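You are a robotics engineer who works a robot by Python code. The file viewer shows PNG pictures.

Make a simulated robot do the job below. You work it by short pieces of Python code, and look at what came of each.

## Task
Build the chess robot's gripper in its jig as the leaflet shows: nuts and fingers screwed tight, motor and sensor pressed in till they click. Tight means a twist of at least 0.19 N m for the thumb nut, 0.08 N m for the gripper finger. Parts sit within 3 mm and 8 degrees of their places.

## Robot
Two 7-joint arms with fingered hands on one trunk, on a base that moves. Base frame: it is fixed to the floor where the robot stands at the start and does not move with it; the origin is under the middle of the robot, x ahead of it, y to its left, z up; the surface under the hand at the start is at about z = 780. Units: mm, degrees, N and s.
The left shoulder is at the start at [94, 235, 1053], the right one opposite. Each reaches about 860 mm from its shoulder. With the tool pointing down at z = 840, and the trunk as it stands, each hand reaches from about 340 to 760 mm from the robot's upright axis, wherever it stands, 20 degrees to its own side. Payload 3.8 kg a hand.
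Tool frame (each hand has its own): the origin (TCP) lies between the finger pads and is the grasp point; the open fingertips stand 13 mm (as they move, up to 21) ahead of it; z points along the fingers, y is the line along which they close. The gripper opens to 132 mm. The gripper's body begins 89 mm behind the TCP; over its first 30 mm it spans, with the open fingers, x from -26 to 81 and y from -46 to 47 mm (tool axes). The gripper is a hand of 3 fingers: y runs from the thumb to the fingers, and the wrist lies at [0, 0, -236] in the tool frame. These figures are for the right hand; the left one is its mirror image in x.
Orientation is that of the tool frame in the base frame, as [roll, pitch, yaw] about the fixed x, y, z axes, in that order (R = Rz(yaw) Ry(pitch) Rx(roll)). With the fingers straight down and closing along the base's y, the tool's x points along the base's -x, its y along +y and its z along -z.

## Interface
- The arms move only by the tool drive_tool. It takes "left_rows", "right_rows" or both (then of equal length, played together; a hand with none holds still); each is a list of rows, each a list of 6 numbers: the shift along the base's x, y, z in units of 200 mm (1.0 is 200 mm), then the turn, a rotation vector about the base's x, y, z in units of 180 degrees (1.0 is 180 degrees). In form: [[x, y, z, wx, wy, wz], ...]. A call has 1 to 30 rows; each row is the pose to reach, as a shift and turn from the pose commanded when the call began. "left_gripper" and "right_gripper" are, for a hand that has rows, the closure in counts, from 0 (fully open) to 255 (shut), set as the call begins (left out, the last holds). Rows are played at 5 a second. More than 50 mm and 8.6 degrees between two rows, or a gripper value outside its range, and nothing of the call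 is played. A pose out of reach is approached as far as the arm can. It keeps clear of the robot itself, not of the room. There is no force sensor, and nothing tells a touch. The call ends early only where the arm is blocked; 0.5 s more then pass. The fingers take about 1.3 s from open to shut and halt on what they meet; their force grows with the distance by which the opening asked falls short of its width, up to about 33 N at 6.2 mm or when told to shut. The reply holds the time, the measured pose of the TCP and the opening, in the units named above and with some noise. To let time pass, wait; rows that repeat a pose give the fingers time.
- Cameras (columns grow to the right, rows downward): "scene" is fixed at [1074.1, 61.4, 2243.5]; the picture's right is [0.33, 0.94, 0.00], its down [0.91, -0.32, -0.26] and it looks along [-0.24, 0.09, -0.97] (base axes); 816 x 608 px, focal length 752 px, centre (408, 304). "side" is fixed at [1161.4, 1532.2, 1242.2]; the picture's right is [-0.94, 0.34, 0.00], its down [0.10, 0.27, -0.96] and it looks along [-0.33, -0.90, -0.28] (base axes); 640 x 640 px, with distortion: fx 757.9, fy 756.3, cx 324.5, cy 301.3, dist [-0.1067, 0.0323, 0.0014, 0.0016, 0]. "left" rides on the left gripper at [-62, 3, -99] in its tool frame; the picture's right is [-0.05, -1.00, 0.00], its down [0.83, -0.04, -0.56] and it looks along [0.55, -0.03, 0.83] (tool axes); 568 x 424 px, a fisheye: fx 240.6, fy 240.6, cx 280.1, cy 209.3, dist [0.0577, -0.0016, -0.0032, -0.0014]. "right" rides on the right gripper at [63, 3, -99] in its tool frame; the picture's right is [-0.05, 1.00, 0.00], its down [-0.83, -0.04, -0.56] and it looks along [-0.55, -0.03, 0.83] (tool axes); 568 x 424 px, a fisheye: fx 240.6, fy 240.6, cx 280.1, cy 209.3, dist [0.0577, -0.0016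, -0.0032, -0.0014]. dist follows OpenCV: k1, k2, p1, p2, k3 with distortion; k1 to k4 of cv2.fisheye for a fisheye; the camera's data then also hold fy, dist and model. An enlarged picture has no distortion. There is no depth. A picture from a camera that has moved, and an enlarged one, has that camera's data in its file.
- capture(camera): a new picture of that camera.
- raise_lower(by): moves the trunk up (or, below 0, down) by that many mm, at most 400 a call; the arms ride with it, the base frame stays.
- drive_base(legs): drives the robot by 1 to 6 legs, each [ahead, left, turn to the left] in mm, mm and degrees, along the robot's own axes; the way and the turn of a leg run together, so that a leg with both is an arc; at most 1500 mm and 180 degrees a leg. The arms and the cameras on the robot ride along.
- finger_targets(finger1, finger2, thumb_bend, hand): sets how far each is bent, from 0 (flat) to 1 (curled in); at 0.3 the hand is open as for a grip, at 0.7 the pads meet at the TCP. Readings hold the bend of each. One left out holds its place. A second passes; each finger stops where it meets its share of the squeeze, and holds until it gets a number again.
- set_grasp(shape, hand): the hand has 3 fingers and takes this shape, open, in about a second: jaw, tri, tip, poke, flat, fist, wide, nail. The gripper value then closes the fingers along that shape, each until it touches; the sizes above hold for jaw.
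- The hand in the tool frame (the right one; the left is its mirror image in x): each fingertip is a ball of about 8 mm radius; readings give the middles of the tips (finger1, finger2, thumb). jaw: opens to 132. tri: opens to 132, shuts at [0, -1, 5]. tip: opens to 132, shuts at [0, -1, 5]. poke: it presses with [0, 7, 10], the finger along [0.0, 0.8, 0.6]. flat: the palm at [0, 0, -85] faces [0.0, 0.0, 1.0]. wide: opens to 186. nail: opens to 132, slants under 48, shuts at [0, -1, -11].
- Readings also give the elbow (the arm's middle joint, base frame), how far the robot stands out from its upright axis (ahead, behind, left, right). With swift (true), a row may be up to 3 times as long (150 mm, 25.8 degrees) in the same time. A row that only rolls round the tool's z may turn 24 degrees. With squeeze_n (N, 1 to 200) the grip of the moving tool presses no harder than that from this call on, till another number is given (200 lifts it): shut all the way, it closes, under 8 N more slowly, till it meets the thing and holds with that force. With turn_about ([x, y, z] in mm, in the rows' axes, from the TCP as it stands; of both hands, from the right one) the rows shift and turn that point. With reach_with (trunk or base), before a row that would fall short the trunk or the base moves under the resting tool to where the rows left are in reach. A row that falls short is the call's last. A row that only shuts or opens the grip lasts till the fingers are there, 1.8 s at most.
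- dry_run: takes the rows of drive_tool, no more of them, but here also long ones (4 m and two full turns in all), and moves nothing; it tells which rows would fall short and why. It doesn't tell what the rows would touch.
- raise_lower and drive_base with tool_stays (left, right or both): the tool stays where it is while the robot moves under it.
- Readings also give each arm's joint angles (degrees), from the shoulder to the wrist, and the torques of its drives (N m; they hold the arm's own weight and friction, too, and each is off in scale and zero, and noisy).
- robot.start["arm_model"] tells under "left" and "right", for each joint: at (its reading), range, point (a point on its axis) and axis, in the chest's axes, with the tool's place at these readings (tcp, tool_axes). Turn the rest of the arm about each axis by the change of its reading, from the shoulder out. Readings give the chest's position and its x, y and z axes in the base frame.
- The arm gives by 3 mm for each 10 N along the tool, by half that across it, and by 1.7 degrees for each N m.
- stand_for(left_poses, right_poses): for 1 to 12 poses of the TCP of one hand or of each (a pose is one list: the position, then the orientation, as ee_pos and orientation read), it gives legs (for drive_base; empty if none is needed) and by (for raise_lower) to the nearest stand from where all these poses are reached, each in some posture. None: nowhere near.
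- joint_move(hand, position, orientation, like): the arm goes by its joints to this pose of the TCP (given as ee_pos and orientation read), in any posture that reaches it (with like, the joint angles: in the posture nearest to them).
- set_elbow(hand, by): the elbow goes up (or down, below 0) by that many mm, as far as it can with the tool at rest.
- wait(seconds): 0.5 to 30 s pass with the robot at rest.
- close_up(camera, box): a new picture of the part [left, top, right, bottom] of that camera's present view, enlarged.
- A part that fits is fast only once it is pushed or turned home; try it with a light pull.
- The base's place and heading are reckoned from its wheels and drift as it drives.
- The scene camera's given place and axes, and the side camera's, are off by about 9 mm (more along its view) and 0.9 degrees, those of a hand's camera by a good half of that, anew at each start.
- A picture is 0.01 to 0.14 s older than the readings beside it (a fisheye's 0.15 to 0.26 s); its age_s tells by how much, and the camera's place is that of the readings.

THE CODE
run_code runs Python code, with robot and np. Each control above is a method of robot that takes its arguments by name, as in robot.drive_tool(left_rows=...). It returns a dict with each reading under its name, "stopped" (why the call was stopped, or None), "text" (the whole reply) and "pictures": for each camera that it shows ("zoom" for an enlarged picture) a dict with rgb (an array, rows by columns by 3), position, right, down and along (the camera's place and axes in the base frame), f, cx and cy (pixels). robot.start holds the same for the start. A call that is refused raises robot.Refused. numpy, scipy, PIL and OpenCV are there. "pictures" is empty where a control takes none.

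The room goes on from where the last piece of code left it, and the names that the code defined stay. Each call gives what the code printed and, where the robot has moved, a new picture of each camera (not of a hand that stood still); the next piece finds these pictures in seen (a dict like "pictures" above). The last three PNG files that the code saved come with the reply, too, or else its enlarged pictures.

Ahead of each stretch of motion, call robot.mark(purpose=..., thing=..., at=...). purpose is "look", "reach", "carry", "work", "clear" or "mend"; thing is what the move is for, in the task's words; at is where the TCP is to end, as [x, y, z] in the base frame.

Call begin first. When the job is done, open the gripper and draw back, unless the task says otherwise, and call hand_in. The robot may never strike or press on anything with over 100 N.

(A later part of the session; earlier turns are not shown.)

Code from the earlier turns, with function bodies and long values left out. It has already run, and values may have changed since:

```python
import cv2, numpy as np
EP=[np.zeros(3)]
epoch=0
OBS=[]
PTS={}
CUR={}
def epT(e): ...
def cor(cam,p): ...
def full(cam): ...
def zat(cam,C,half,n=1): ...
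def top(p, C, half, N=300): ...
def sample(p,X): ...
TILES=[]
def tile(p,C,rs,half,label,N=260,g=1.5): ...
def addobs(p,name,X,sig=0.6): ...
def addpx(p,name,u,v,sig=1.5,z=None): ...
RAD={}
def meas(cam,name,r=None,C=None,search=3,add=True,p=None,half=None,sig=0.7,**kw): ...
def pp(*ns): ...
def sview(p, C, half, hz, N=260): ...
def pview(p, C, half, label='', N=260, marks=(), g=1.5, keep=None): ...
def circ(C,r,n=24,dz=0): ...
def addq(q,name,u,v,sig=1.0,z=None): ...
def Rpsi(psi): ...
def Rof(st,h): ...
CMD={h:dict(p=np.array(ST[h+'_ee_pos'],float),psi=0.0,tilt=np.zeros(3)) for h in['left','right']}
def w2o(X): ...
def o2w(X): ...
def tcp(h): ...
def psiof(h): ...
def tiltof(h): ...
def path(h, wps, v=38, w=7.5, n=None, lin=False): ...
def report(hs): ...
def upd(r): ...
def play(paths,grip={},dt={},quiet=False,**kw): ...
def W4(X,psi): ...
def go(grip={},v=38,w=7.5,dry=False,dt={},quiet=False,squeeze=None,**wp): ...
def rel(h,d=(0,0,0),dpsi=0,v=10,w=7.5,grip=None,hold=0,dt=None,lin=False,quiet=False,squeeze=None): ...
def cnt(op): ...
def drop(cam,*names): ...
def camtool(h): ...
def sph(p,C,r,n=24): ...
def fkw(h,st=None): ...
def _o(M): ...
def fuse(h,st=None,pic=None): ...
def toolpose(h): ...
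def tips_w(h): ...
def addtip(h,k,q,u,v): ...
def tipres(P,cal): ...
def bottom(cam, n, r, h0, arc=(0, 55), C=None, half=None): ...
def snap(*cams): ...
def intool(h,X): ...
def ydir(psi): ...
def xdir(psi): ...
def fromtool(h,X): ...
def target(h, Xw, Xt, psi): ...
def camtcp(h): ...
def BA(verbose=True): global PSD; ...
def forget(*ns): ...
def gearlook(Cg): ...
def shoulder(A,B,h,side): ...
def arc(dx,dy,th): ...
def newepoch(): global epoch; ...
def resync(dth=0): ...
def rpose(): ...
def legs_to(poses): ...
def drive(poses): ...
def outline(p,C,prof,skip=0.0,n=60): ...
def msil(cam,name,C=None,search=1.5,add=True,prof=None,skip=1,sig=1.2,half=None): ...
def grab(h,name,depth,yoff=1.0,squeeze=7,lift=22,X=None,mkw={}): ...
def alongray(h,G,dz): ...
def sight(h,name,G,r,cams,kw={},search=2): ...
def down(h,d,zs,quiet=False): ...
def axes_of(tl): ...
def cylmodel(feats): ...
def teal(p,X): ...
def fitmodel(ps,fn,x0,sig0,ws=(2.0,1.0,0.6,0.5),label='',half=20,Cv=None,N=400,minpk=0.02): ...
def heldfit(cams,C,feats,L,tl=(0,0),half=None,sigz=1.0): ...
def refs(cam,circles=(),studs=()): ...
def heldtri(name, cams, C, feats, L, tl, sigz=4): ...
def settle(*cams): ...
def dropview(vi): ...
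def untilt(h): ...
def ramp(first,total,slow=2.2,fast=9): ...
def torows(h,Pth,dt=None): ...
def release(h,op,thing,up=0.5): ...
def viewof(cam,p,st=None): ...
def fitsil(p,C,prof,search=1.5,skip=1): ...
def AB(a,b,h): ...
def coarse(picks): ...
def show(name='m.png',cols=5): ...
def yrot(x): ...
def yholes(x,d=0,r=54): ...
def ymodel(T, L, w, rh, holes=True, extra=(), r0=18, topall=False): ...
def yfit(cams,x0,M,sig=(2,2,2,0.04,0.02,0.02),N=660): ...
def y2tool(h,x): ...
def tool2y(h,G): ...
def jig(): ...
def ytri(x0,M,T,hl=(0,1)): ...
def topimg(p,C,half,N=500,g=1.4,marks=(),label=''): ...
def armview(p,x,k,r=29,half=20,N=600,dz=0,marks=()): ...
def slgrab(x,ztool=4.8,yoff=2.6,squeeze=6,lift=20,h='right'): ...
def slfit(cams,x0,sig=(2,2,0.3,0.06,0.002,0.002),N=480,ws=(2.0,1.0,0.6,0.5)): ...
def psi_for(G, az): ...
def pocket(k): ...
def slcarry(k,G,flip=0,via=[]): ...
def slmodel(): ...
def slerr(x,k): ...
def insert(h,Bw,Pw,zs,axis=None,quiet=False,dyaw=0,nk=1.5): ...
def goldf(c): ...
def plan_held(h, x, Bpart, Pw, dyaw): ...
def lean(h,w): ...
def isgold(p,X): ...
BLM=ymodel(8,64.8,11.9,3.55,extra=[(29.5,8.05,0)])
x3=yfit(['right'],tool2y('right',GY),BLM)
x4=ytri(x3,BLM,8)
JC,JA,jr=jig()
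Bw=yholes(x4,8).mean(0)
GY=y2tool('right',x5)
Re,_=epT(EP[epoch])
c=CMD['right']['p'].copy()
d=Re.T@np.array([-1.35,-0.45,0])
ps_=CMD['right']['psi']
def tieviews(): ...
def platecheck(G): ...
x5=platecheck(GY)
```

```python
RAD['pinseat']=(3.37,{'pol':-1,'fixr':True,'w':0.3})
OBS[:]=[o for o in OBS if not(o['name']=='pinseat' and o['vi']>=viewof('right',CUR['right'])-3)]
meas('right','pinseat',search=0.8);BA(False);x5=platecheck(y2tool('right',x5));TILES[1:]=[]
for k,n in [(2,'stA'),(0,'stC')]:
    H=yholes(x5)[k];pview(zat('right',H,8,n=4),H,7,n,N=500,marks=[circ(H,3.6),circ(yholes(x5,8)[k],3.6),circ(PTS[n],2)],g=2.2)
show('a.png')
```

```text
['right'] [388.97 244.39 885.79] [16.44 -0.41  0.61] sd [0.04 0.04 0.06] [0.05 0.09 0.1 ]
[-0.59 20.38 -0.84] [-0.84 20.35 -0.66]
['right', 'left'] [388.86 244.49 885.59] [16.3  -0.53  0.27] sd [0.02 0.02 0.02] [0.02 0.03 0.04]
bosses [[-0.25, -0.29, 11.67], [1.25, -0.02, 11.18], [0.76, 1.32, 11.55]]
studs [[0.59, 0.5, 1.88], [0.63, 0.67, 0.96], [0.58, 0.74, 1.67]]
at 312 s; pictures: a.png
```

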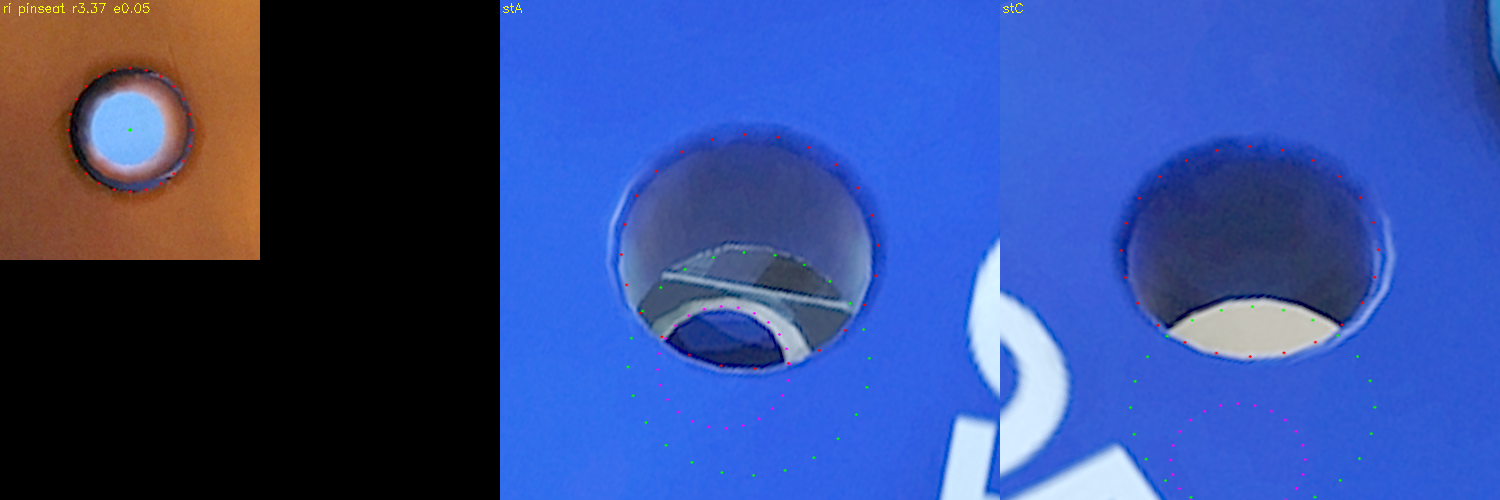

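```python
robot.mark(purpose='carry',thing='blue top plate',at=[408,248.3,864])
GY=y2tool('right',x5)
c=CMD['right']['p'].copy();d=Re.T@np.array([-0.65,-0.5,0]);ps_=CMD['right']['psi']
play({'right':np.array([[*(c+d*k+[0,0,-z]),ps_+0.1*k] for k,z in [(1,0.2),(1,1),(1,2.4),(1,4),(1,5.6),(1,6.5)]])})
settle('left','right');TILES.clear()
tieviews();TILES.clear();x5=platecheck(GY);show('b.png')
```

```text
right tcp [408.35 249.11 876.6 ] psi 107.60 err [ 0.45  0.33 -0.64] tilt [-0.42 -0.34] open 79.1
   q [114.2, 59.8, -66.8, 120.6, 99.5, -94.0, -58.4] tq [14.82, 3.47, 5.55, -0.33, 0.13, -0.02, -0.11] tips [[11.4, 47.0, 5.2], [-12.1, 46.7, 5.2], [0.2, -51.8, 4.1]] elbow [598.1, 25.4, 1089.8]
['right'] [388.05 243.79 878.44] [16.47 -0.37  0.57] sd [0.04 0.04 0.06] [0.05 0.09 0.11]
[-0.59 20.42 -0.85] [-0.72 20.46 -0.63]
['right', 'left'] [387.94 243.92 878.18] [16.34 -0.48  0.29] sd [0.02 0.02 0.02] [0.02 0.03 0.03]
bosses [[-1.19, -0.85, 4.25], [0.31, -0.61, 3.79], [-0.14, 0.73, 4.17]]
studs [[-0.35, -0.05, -5.56], [-0.32, 0.06, -6.41], [-0.31, 0.15, -5.69]]
at 314 s; pictures: scene, right, side, b.png
```

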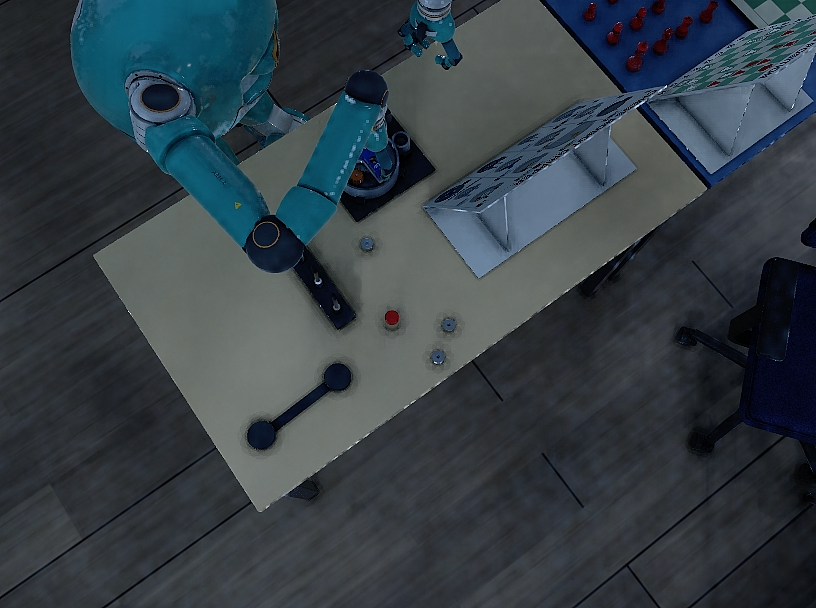

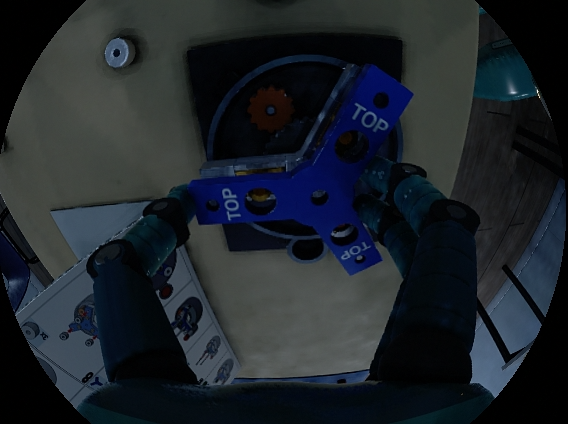

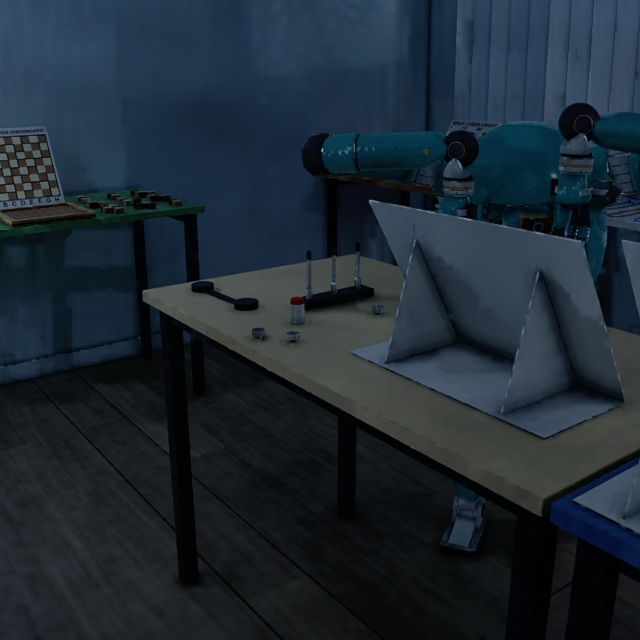

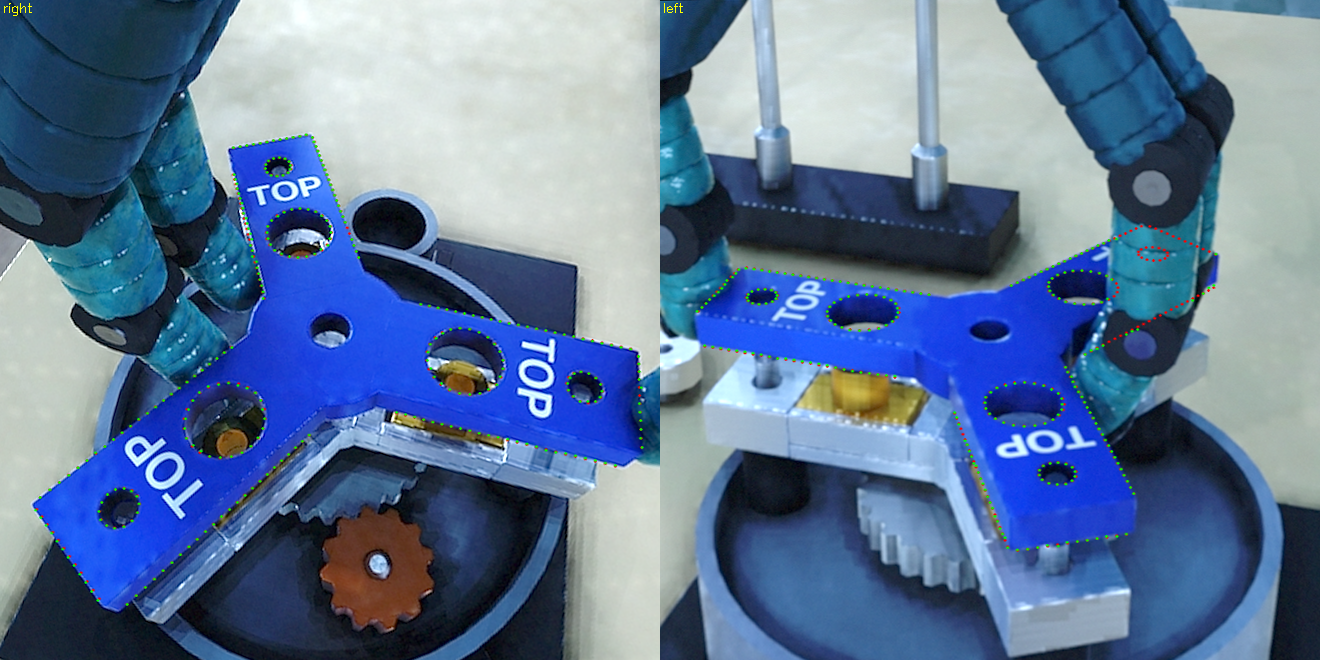

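```python
GY=y2tool('right',x5)
c=CMD['right']['p'].copy();d=Re.T@np.array([0.55,0.15,0]);ps_=CMD['right']['psi']
play({'right':np.array([[*(c+d*k+[0,0,-z]),ps_+0.1*k] for k,z in [(1,0.5),(1,1.8),(1,3.4),(1,5),(1,6.6),(1,8.2),(1,9)]])})
settle('left','right');TILES.clear()
tieviews();TILES.clear();x5=platecheck(GY);show('b.png')
```

```text
right tcp [407.82 248.54 868.  ] psi 107.60 err [-0.59 -0.44 -0.24] tilt [-0.42 -0.34] open 79.1
   q [113.3, 59.6, -67.3, 120.7, 98.2, -93.3, -58.4] tq [13.99, 3.7, 5.78, 0.12, 0.12, -0.02, -0.09] tips [[11.4, 47.0, 5.2], [-12.1, 46.7, 5.2], [0.2, -51.8, 4.1]] elbow [598.7, 29.4, 1082.6]
['right'] [388.46 244.33 869.37] [16.35 -0.59  0.62] sd [0.04 0.04 0.06] [0.05 0.1  0.11]
[-0.56 20.4  -0.97] [-0.74 20.49 -0.59]
['right', 'left'] [388.4  244.62 868.97] [16.31 -0.3   0.34] sd [0.02 0.02 0.02] [0.02 0.03 0.04]
bosses [[-0.75, -0.18, -5.05], [0.76, 0.09, -5.36], [0.28, 1.43, -4.98]]
studs [[0.09, 0.61, -14.94], [0.13, 0.77, -15.53], [0.1, 0.85, -14.8]]
at 316 s; pictures: scene, right, side, b.png
```

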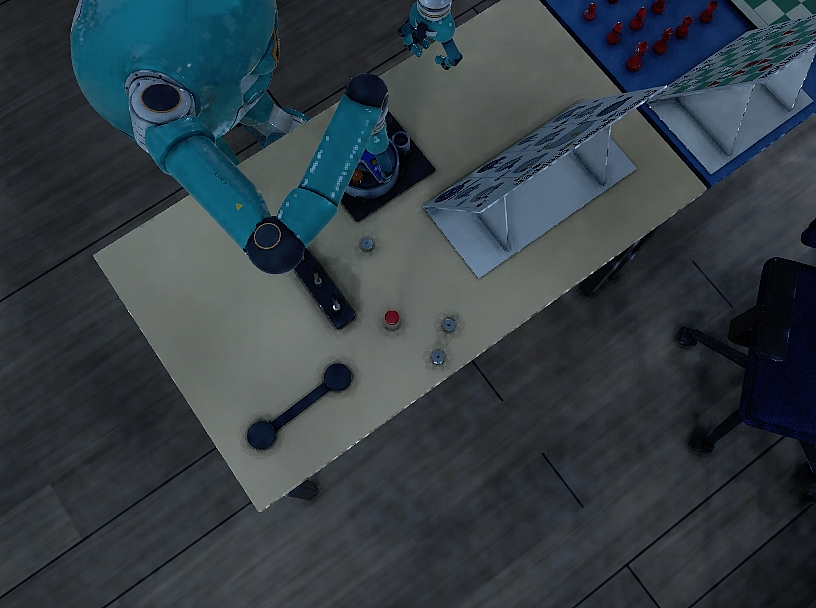

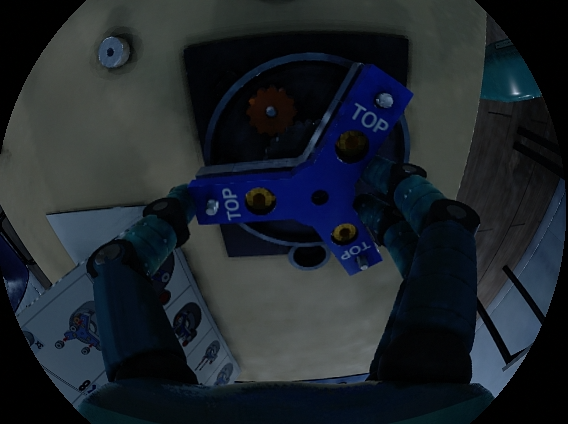

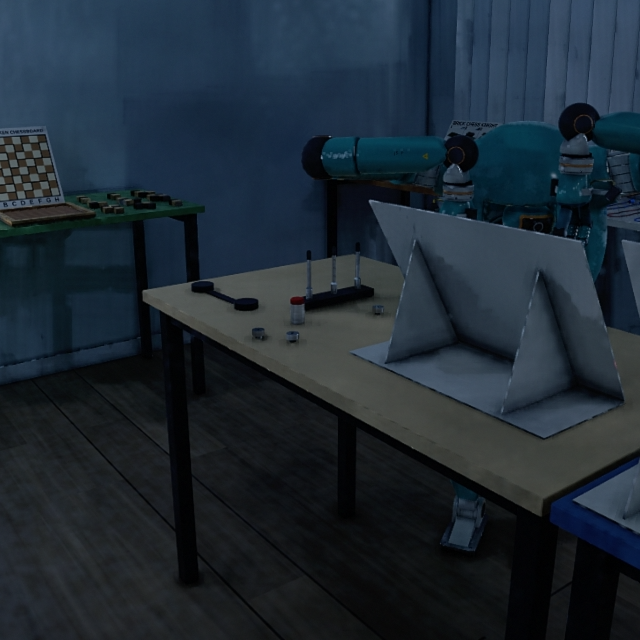

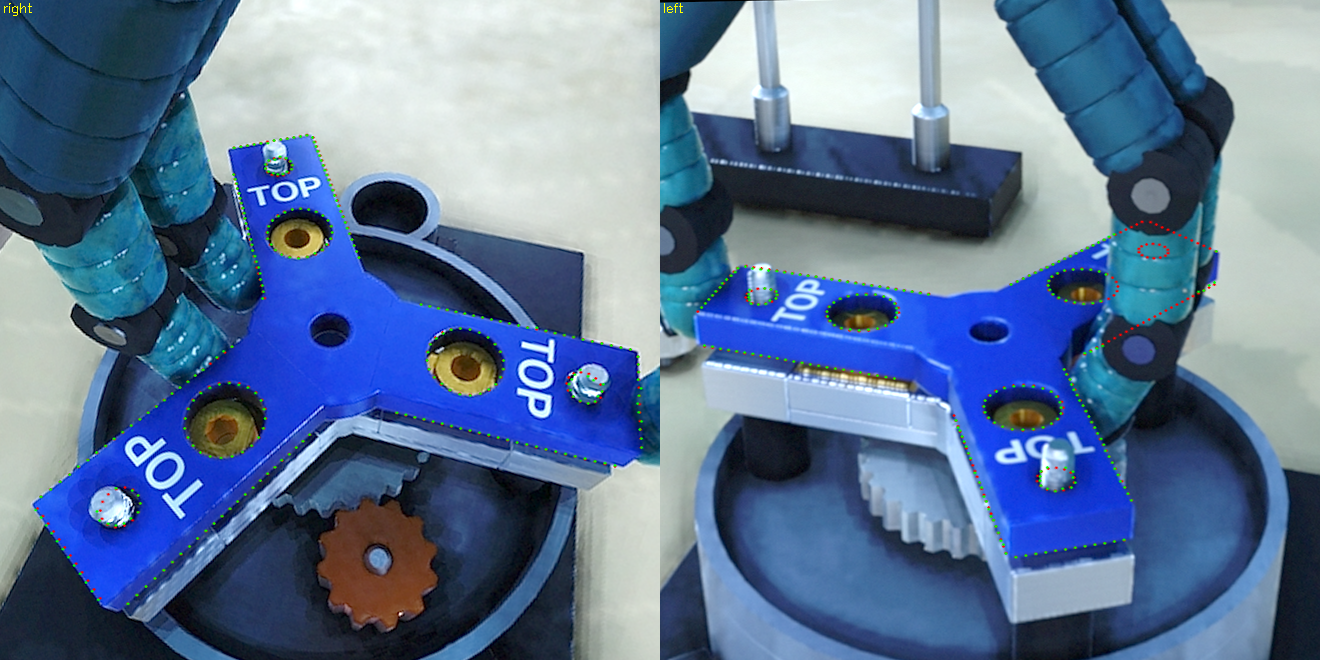

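```python
def go(grip={},v=38,w=7.5,dry=False,dt={},quiet=False,squeeze=None,hold=0,**wp):
    wp={h:[W4(q[:3],q[3]) for q in ws] for h,ws in wp.items()}
    n=max(len(path(h,ws,v,w)) for h,ws in wp.items());ps={h:path(h,ws,v,w,n) for h,ws in wp.items()}
    if dry:
        k=max(1,int(np.ceil(n/30)));r=robot.dry_run(**{h+'_rows':torows(h,p[(n-1)%k::k]) for h,p in ps.items()});print(n,'rows;',r['text'].split('\n')[0] if 'every' in r['text'] else r['text']);return ps
    ps={h:np.vstack([p]+[p[-1:]]*hold) for h,p in ps.items()}
    return play(ps,grip,dt,quiet,**({'squeeze_n':squeeze} if squeeze else {}))
down('right',[0,-0.3],[1.2,2.6,3.6])
T=release('right',98,'blue top plate');p0=CMD['right']['psi']+EP[epoch][2]
rel('right',[0,0,32],v=18,quiet=True)
snap('left','right');XT=yfit(['left'],np.array([*JC[:2],864.1,np.radians(JA),0,0]),BLM)
S=PTS['nutC'];psi=165
tg=target('right',S,[0,2.6,27],psi)
robot.mark(purpose='reach',thing='thumb nut',at=[tg[0],tg[1],798])
go(right=[[T[0]+35,T[1]-10,908,p0+12],[tg[0]-22,tg[1]+10,895,psi-12],[tg[0]-1,tg[1]+0.5,855,psi],tg],dt=untilt('right'),grip={'right':cnt(36)},v=30,hold=2)
snap('right','left','scene','side')
C,r=meas('right','nutC',search=3,add=False);print(C,r,intool('right',C))
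show('a.png')
print([robot.capture(camera='side').get('right_joint torques') for _ in range(3)])
```

```text
right tcp [406.13 248.21 864.1 ] psi 107.60 err [-2.31 -0.54 -0.54] tilt [-0.42 -0.34] open 79.1
   q [112.8, 59.5, -67.5, 121.0, 97.7, -93.1, -58.3] tq [14.49, 5.03, 6.29, -0.01, 0.11, -0.05, -0.12] tips [[11.4, 47.0, 5.2], [-12.1, 46.7, 5.2], [0.2, -51.8, 4.1]] elbow [599.0, 28.8, 1081.4]
['left'] [388.17 243.2  863.55] [16.19  0.25 -0.18] sd [0.15 0.21 0.17] [0.06 0.06 0.05]
right tcp [548.38 192.89 822.3 ] psi 166.70 err [-0.92 -0.31 -0.76] tilt [0.19 0.37] open 34.8
   q [96.9, 79.4, -62.5, 117.7, 92.4, -88.6, -143.2] tq [10.97, 7.03, 5.74, 0.65, 0.05, 0.0, -0.1] tips [[12.7, 26.1, 4.7], [-12.0, 26.1, 6.5], [0.3, -26.8, 4.4]] elbow [627.9, -95.4, 1064.9]
[548.85 190.59 796.06] 11.596904078391344 [ 0.37  2.34 26.43]
[None, None, None]
at 322 s; pictures: scene, right, side, a.png
```

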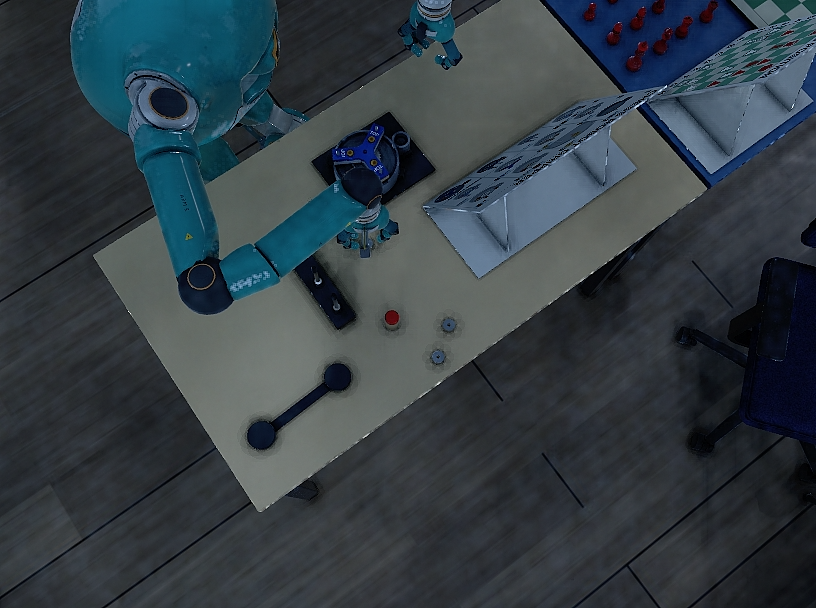

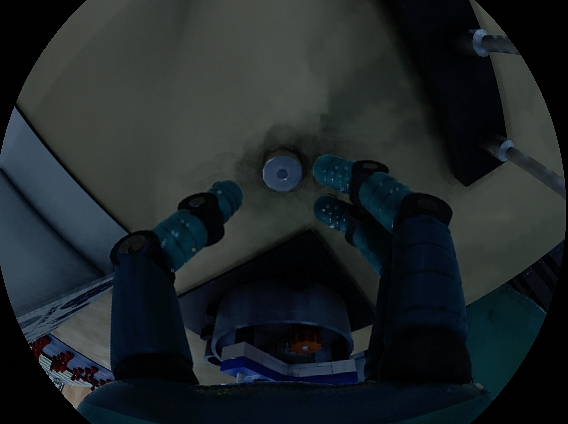

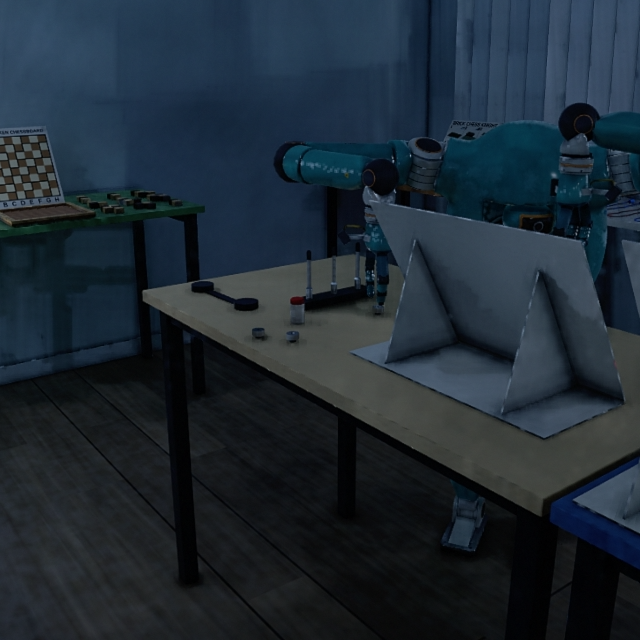

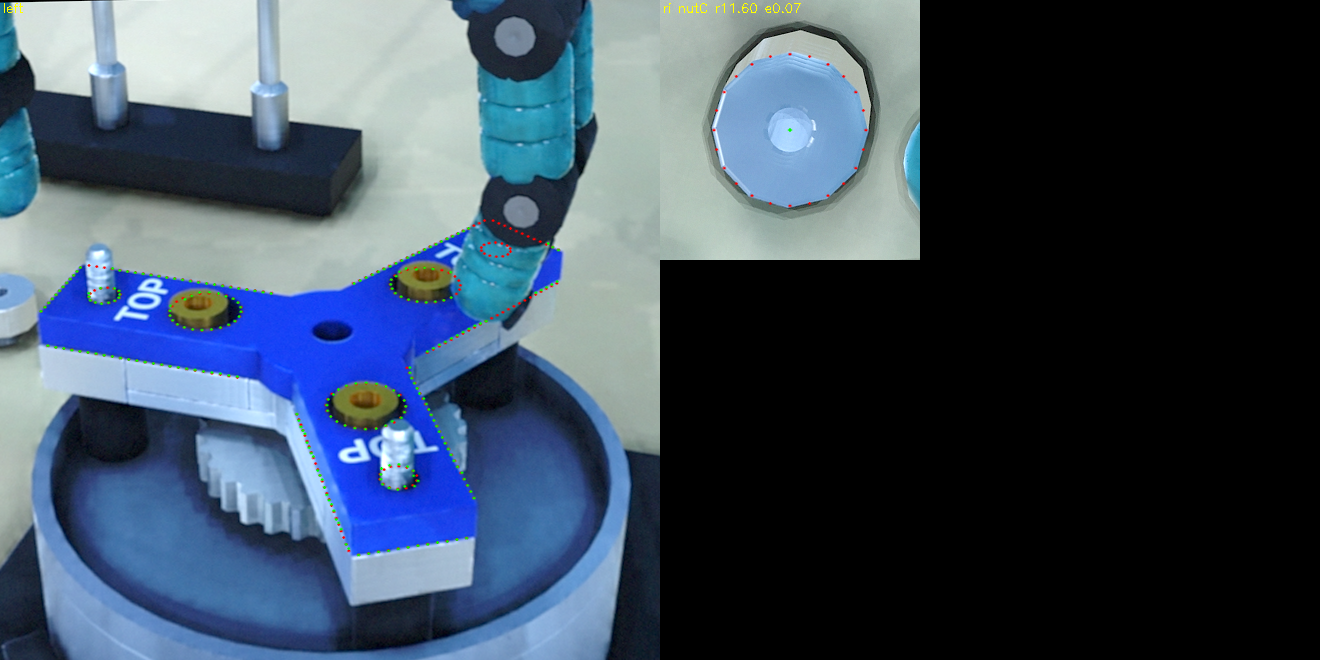

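```python
C=grab('right','nutC',-1.6,yoff=2.8,squeeze=8,X=C)
robot.mark(purpose='carry',thing='thumb nut',at=[440,259,890])
NUTF=[('ring',11.8,0,0,175,0),('ring',3.3,0,0,175,0),('ring',11.8,10,0,60,0)]
snap('side')
x,B=heldfit(['right'],C,NUTF,16,half=18);print(intool('right',x[:3]))
pview(zat('side',C,25,n=3),C-[0,0,6],22,'side',N=400);pview(zat('right',C,16,n=3),C,14,'r',N=400)
forget('nutC');show('a.png',5)
```

```text
shift [  0.53   0.47 -24.82]
right tcp [550.62 194.01 798.6 ] psi 166.70 err [0.77 0.41 0.36] tilt [0.19 0.37] open 14.0
   q [95.8, 78.8, -65.2, 117.3, 89.9, -85.6, -143.3] tq [11.68, 6.01, 5.96, 0.54, 0.02, -0.01, -0.12] tips [[12.3, 13.8, 4.1], [-12.1, 14.5, 5.0], [-1.2, -15.9, 4.3]] elbow [626.6, -91.5, 1057.6]
closed [-0.29  1.19  2.12] 11.703809311717526
lifted [-0.32  1.64  2.12] 11.600168801551042 13.4 [[12.3, 13.8, 4.1], [-12.5, 13.3, 6.0], [-1.2, -15.9, 4.3]]
top [549.13 191.7  817.94] bottom [549.56 191.63 801.95] tilt deg [-1.54  0.27] sd [0.15 0.06 0.28] [0.36 0.33]
[-0.29  1.62  2.05]
at 327 s; pictures: scene, right, side, a.png
```

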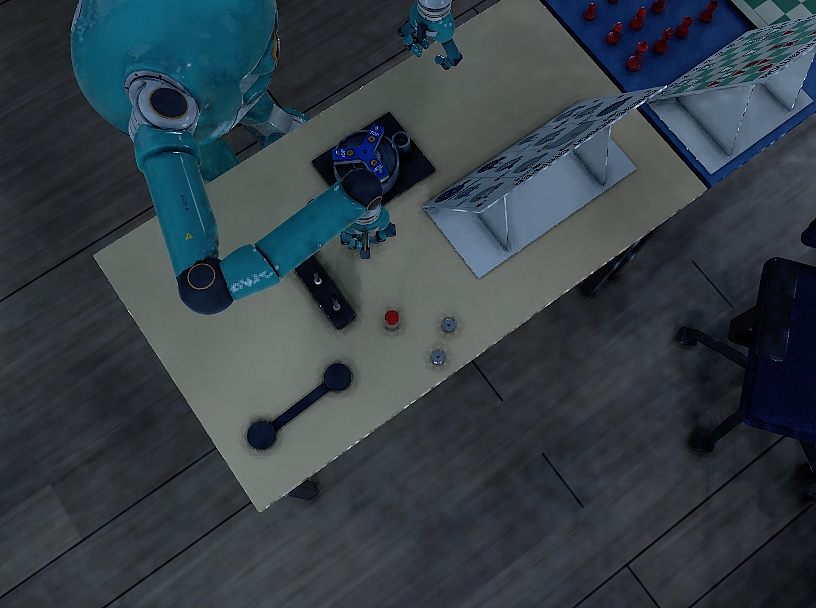

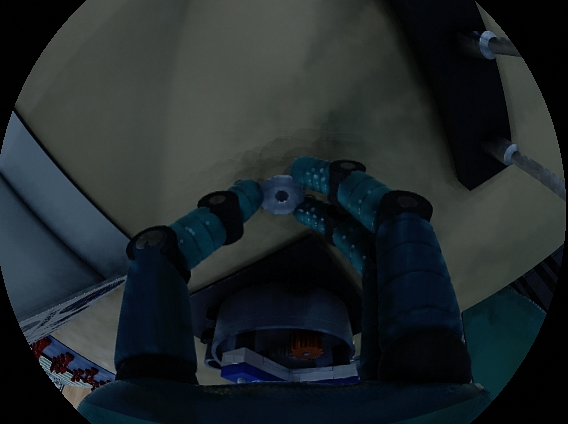

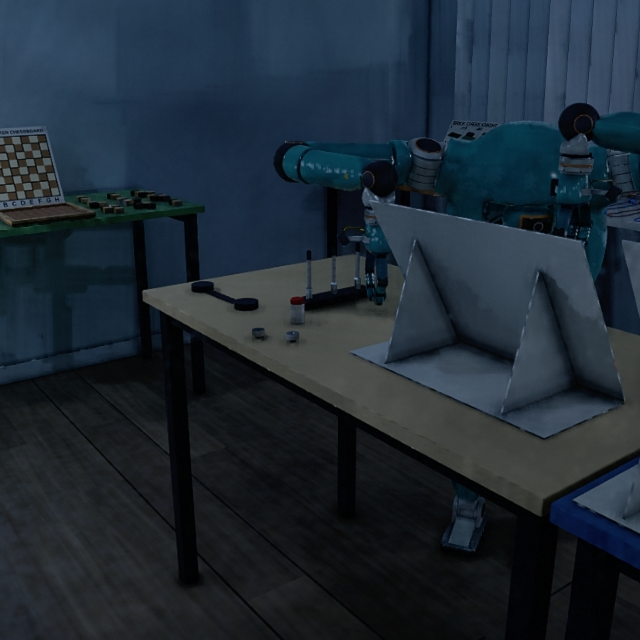

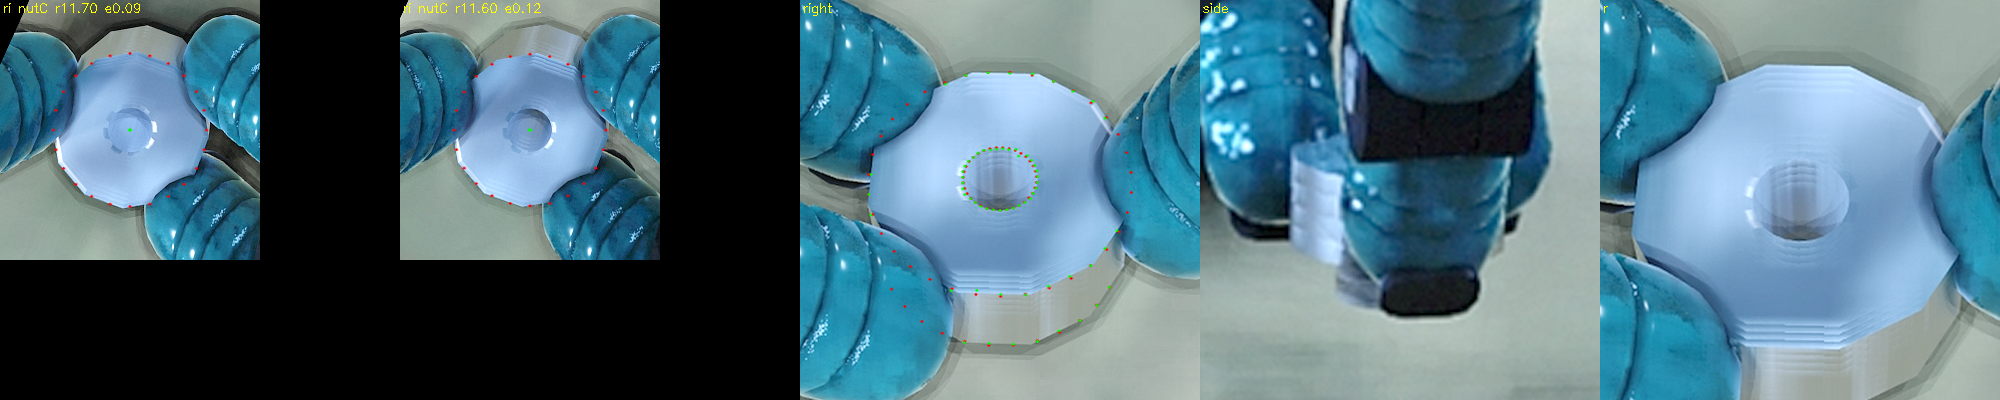

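```python
NUT=dict(R=12.0,hb=10.0,H=16.0,rc=6.5,rh=3.35)
def nutmodel(collar=True):
    def fn(x,p):
        D=dict(NUT)
        if len(x)>6: D.update(R=x[6],hb=x[7],H=x[8],rc=x[9])
        Rr,hb,H,rc,rh=[D[k] for k in ['R','hb','H','rc','rh']];R=yrot(x);Z=np.array([0,0,1.])
        if p.get('key')!=id(fn): p['cam0']=R.T@(p['position']-x[:3]);p['key']=id(fn)
        cam=p['cam0'];u=cam/np.linalg.norm(cam);Xs=[];Ns=[];a0=np.arctan2(u[1],u[0]);ap=Rr*np.cos(np.pi/12);s=np.linspace(-0.8,0.8,7)[:,None]*Rr*np.sin(np.pi/12)
        for dz in (0,1):
            for k in range(12):
                a=(k+.5)*np.pi/6;n=np.array([np.cos(a),np.sin(a),0]);t=np.array([-n[1],n[0],0]);f=cam@n-11.6
                if dz and f<0.1*np.linalg.norm(cam[:2]): continue
                tt=np.cross(t,u);tt/=np.linalg.norm(tt);tt*=np.sign(tt@(n+(Z if f<0 else -Z)));Xs.append(n*ap+t*s-Z*hb*dz);Ns.append(np.tile(tt,(7,1)))
        th=np.linspace(0,2*np.pi,18,endpoint=False);U=np.stack([np.cos(th),np.sin(th),0*th],1);Xs.append(rh*U);Ns.append(U)
        if collar and u[2]<0.6:
            th=a0+np.radians(np.linspace(-75,75,20));U=np.stack([np.cos(th),np.sin(th),0*th],1);Xs.append(rc*U-Z*H);Ns.append(U)
        return np.vstack(Xs)@R.T+x[:3],np.vstack(Ns)@R.T,np.zeros(sum(len(q) for q in Xs))
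    return fn
def nutyaw(cam,C,p=None):
    p=p or zat(cam,C,16,n=2);best=[]
    for a in np.arange(0,30,1.):
        X,Nn,_=nutmodel()(np.array([*C,np.radians(a),0,0]),dict(p));X,Nn=X[:84],Nn[:84];e=np.sqrt(np.linalg.norm(sample(p,X-0.2*Nn)-sample(p,X+0.2*Nn),axis=1))*~teal(p,X+0.6*Nn)*~teal(p,X-0.6*Nn);best.append(e.mean())
    return np.radians(np.argmax(best)*1.)
def nutfit(cams,x0,sig=(1.5,1.5,1,0.08,0.03,0.03),N=500,ws=(1.0,0.6,0.4),quiet=False):
    ps=[zat(c,np.array(x0[:3])-[0,0,7],20,n=2) for c in cams]
    x,sd=fitmodel(ps,nutmodel(),x0,np.array(sig),half=19,N=N,Cv=np.array(x0[:3])-[0,0,7],ws=ws,minpk=0.012)
    if not quiet: print(cams,x[:3],np.degrees(x[3:6]),x[6:],'sd',sd[:3],np.degrees(sd[3:6]))
    return x
xn=nutfit(['right'],[*x[:3],nutyaw('right',x[:3]),x[3],x[4]]);GN=y2tool('right',xn);print(GN[0])
tg=target('right',PTS['stC']+[0,0,3],GN[0]+GN[1]@[0,0,-16],165);T=o2w(CMD['right']['p']);print(tg)
go(right=[[T[0]-4,T[1]+3,872,165],[T[0]-45,T[1]+28,912,165],[tg[0]+4,tg[1]-2.5,914,165],[tg[0],tg[1],905,165],tg],v=28,hold=3)
snap('right','left','scene')
refs('right',['sensor'],['stB']);refs('left',['cup','sl1'],['stB','stA']);show('a.png',4)
xn=nutfit(['right'],tool2y('right',GN));print(y2tool('right',xn)[0]);xl=nutfit(['left'],xn);show('b.png')
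```

```text
['right'] [549.18 191.68 818.16] [24.05 -2.13 -1.08] [] sd [0.06 0.03 0.13] [0.66 0.18 0.31]
[-0.23  1.62  1.82]
[np.float64(440.25151131069305), np.float64(260.4171565491027), np.float64(896.9074416927273), 165]
right tcp [440.16 259.92 896.  ] psi 166.80 err [-0.07 -0.5  -0.91] tilt [-0.02 -0.1 ] open 13.4
   q [112.7, 61.0, -63.0, 115.2, 99.4, -97.9, -124.0] tq [14.03, 4.55, 6.43, -0.4, 0.06, -0.06, -0.19] tips [[12.3, 13.8, 4.1], [-12.5, 13.3, 6.0], [-1.2, -15.9, 4.3]] elbow [602.3, 21.4, 1089.6]
['right'] [439.62 258.54 895.05] [24.25 -2.1  -0.42] [] sd [0.07 0.03 0.14] [0.64 0.16 0.3 ]
[-0.08  1.64  1.57]
['left'] [439.45 258.29 894.59] [24.07 -2.35 -0.95] [] sd [0.32 0.35 0.24] [1.38 0.17 0.2 ]
at 329 s; pictures: scene, right, side, a.png, b.png
```

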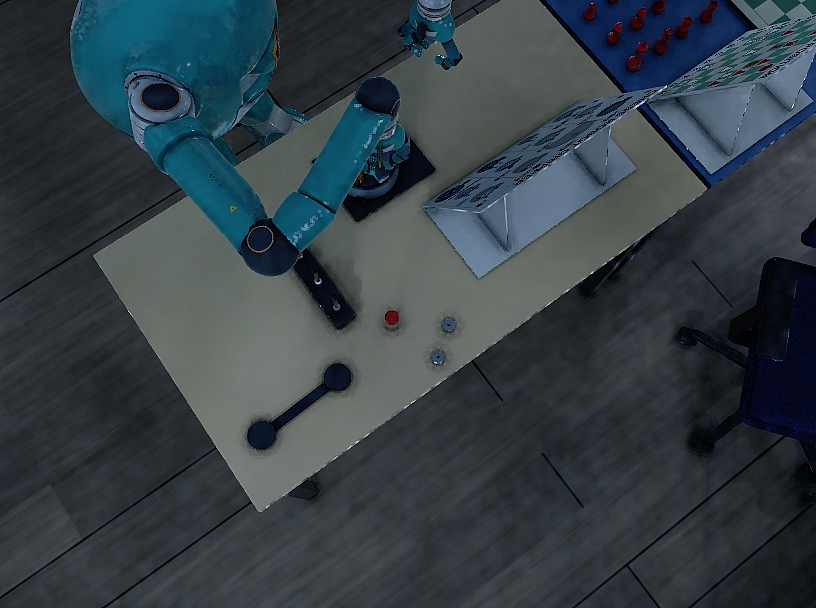

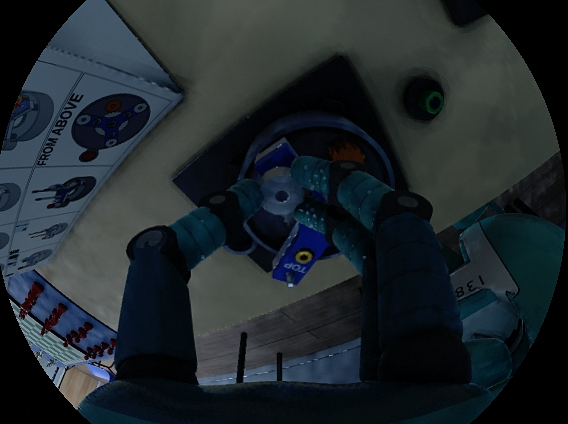

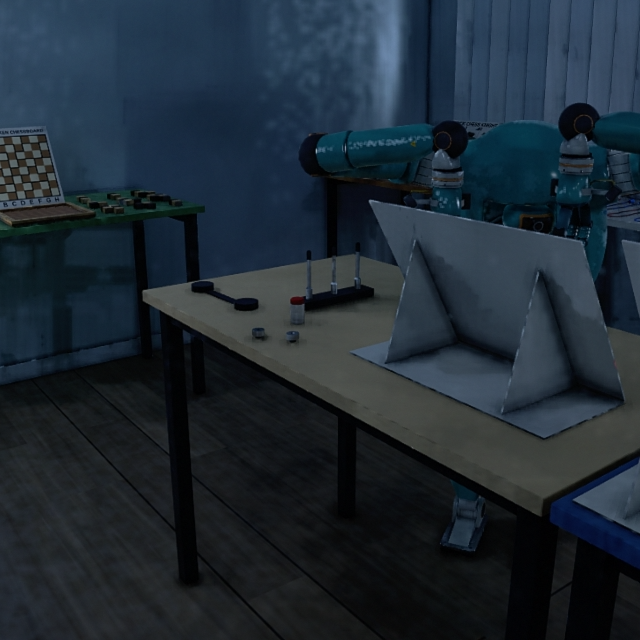

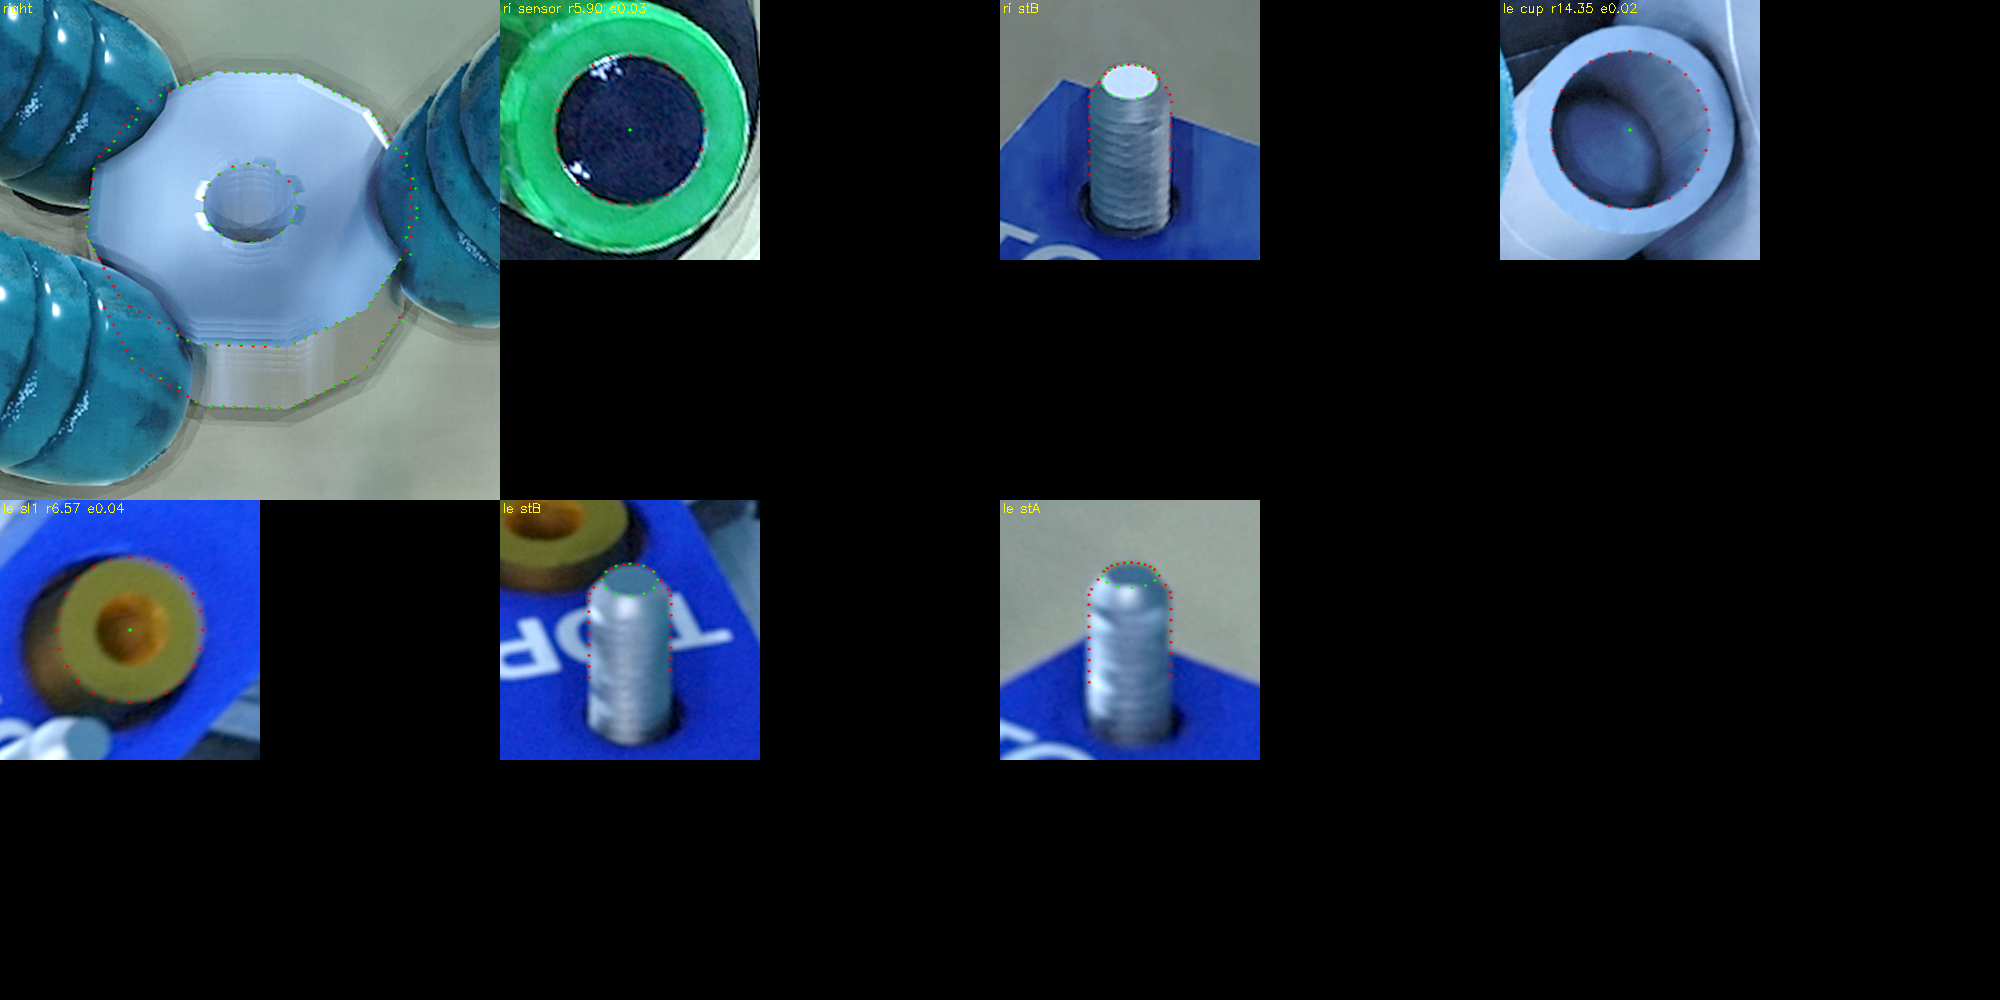

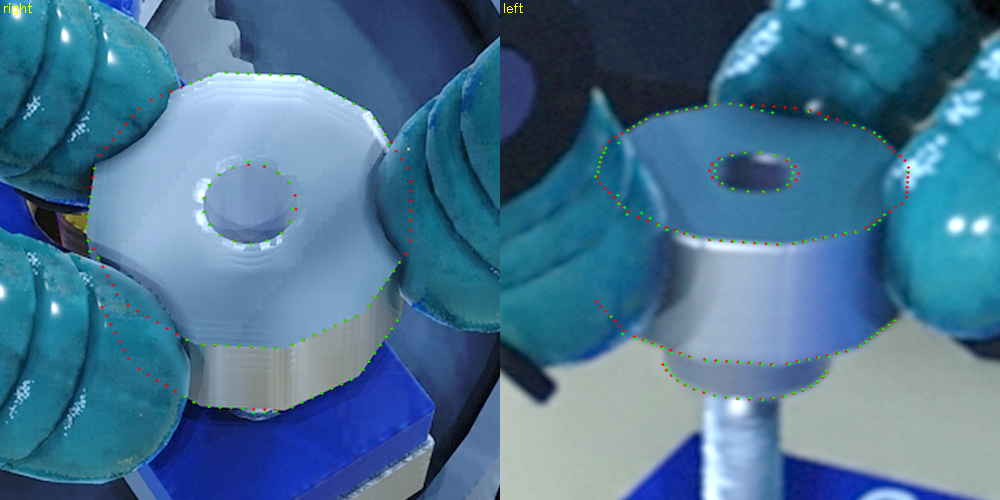

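```python
refs('right',['sl1']);BA(False);TILES.clear()
xn=nutfit(['right','left'],xn);GN=y2tool('right',xn);B=xn[:3]+yrot(xn)@[0,0,-16];print(B-PTS['stC'],GN[0],toolpose('right')[0]-o2w(CMD['right']['p']));TILES.clear()
insert('right',B,PTS['stC'],[0.3,0.9,2,3.2,4.4,5.4,B[2]-876+3.2,B[2]-876+3.2,B[2]-876+3.2],axis=yrot(xn)[:,2])
def nutcheck(st,G,rr=(['sensor','sl1'],['stB']),lr=(['cup'],['stB']),tiles=False):
    snap('right','left');refs('right',*rr);refs('left',*lr);BA(False)
    if not tiles: TILES.clear()
    x=nutfit(['right'],tool2y('right',G),sig=(1.5,1.5,2,0.08,0.03,0.03),ws=(1.5,1,0.6,0.4),quiet=True);TILES.pop();x=nutfit(['right','left'],x);G2=y2tool('right',x)
    print('bottom-tip',x[:3]+yrot(x)@[0,0,-16]-PTS[st],'in tool',G2[0],'arm err',toolpose('right')[0]-o2w(CMD['right']['p']));return x
xn=nutcheck('stC',GN);show('b.png')
```

```text
['right', 'left'] [439.43 258.76 894.68] [24.14 -2.1  -0.75] [] sd [0.01 0.02 0.02] [0.62 0.12 0.18]
[-0.17 -0.13  2.54] [-0.16  1.65  1.71] [-0.23 -0.12 -0.52]
right tcp [442.57 260.15 891.7 ] psi 166.94 err [ 1.53 -0.59  0.68] tilt [-2.02 -0.76] open 13.6
   q [111.4, 61.3, -62.7, 113.9, 100.2, -97.1, -125.8] tq [13.39, 4.9, 5.91, -0.11, 0.0, 0.09, -0.09] tips [[12.3, 13.8, 4.1], [-12.0, 13.6, 5.5], [-1.2, -15.9, 4.3]] elbow [602.0, 19.0, 1081.9]
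['right', 'left'] [441.1  259.53 889.4 ] [24.33  1.72  0.52] [] sd [0.01 0.02 0.02] [0.59 0.12 0.17]
bottom-tip [ 0.43  0.29 -2.74] in tool [-0.05  1.34  1.6 ] arm err [ 0.5   0.02 -0.05]
at 332 s; pictures: scene, right, side, b.png
```

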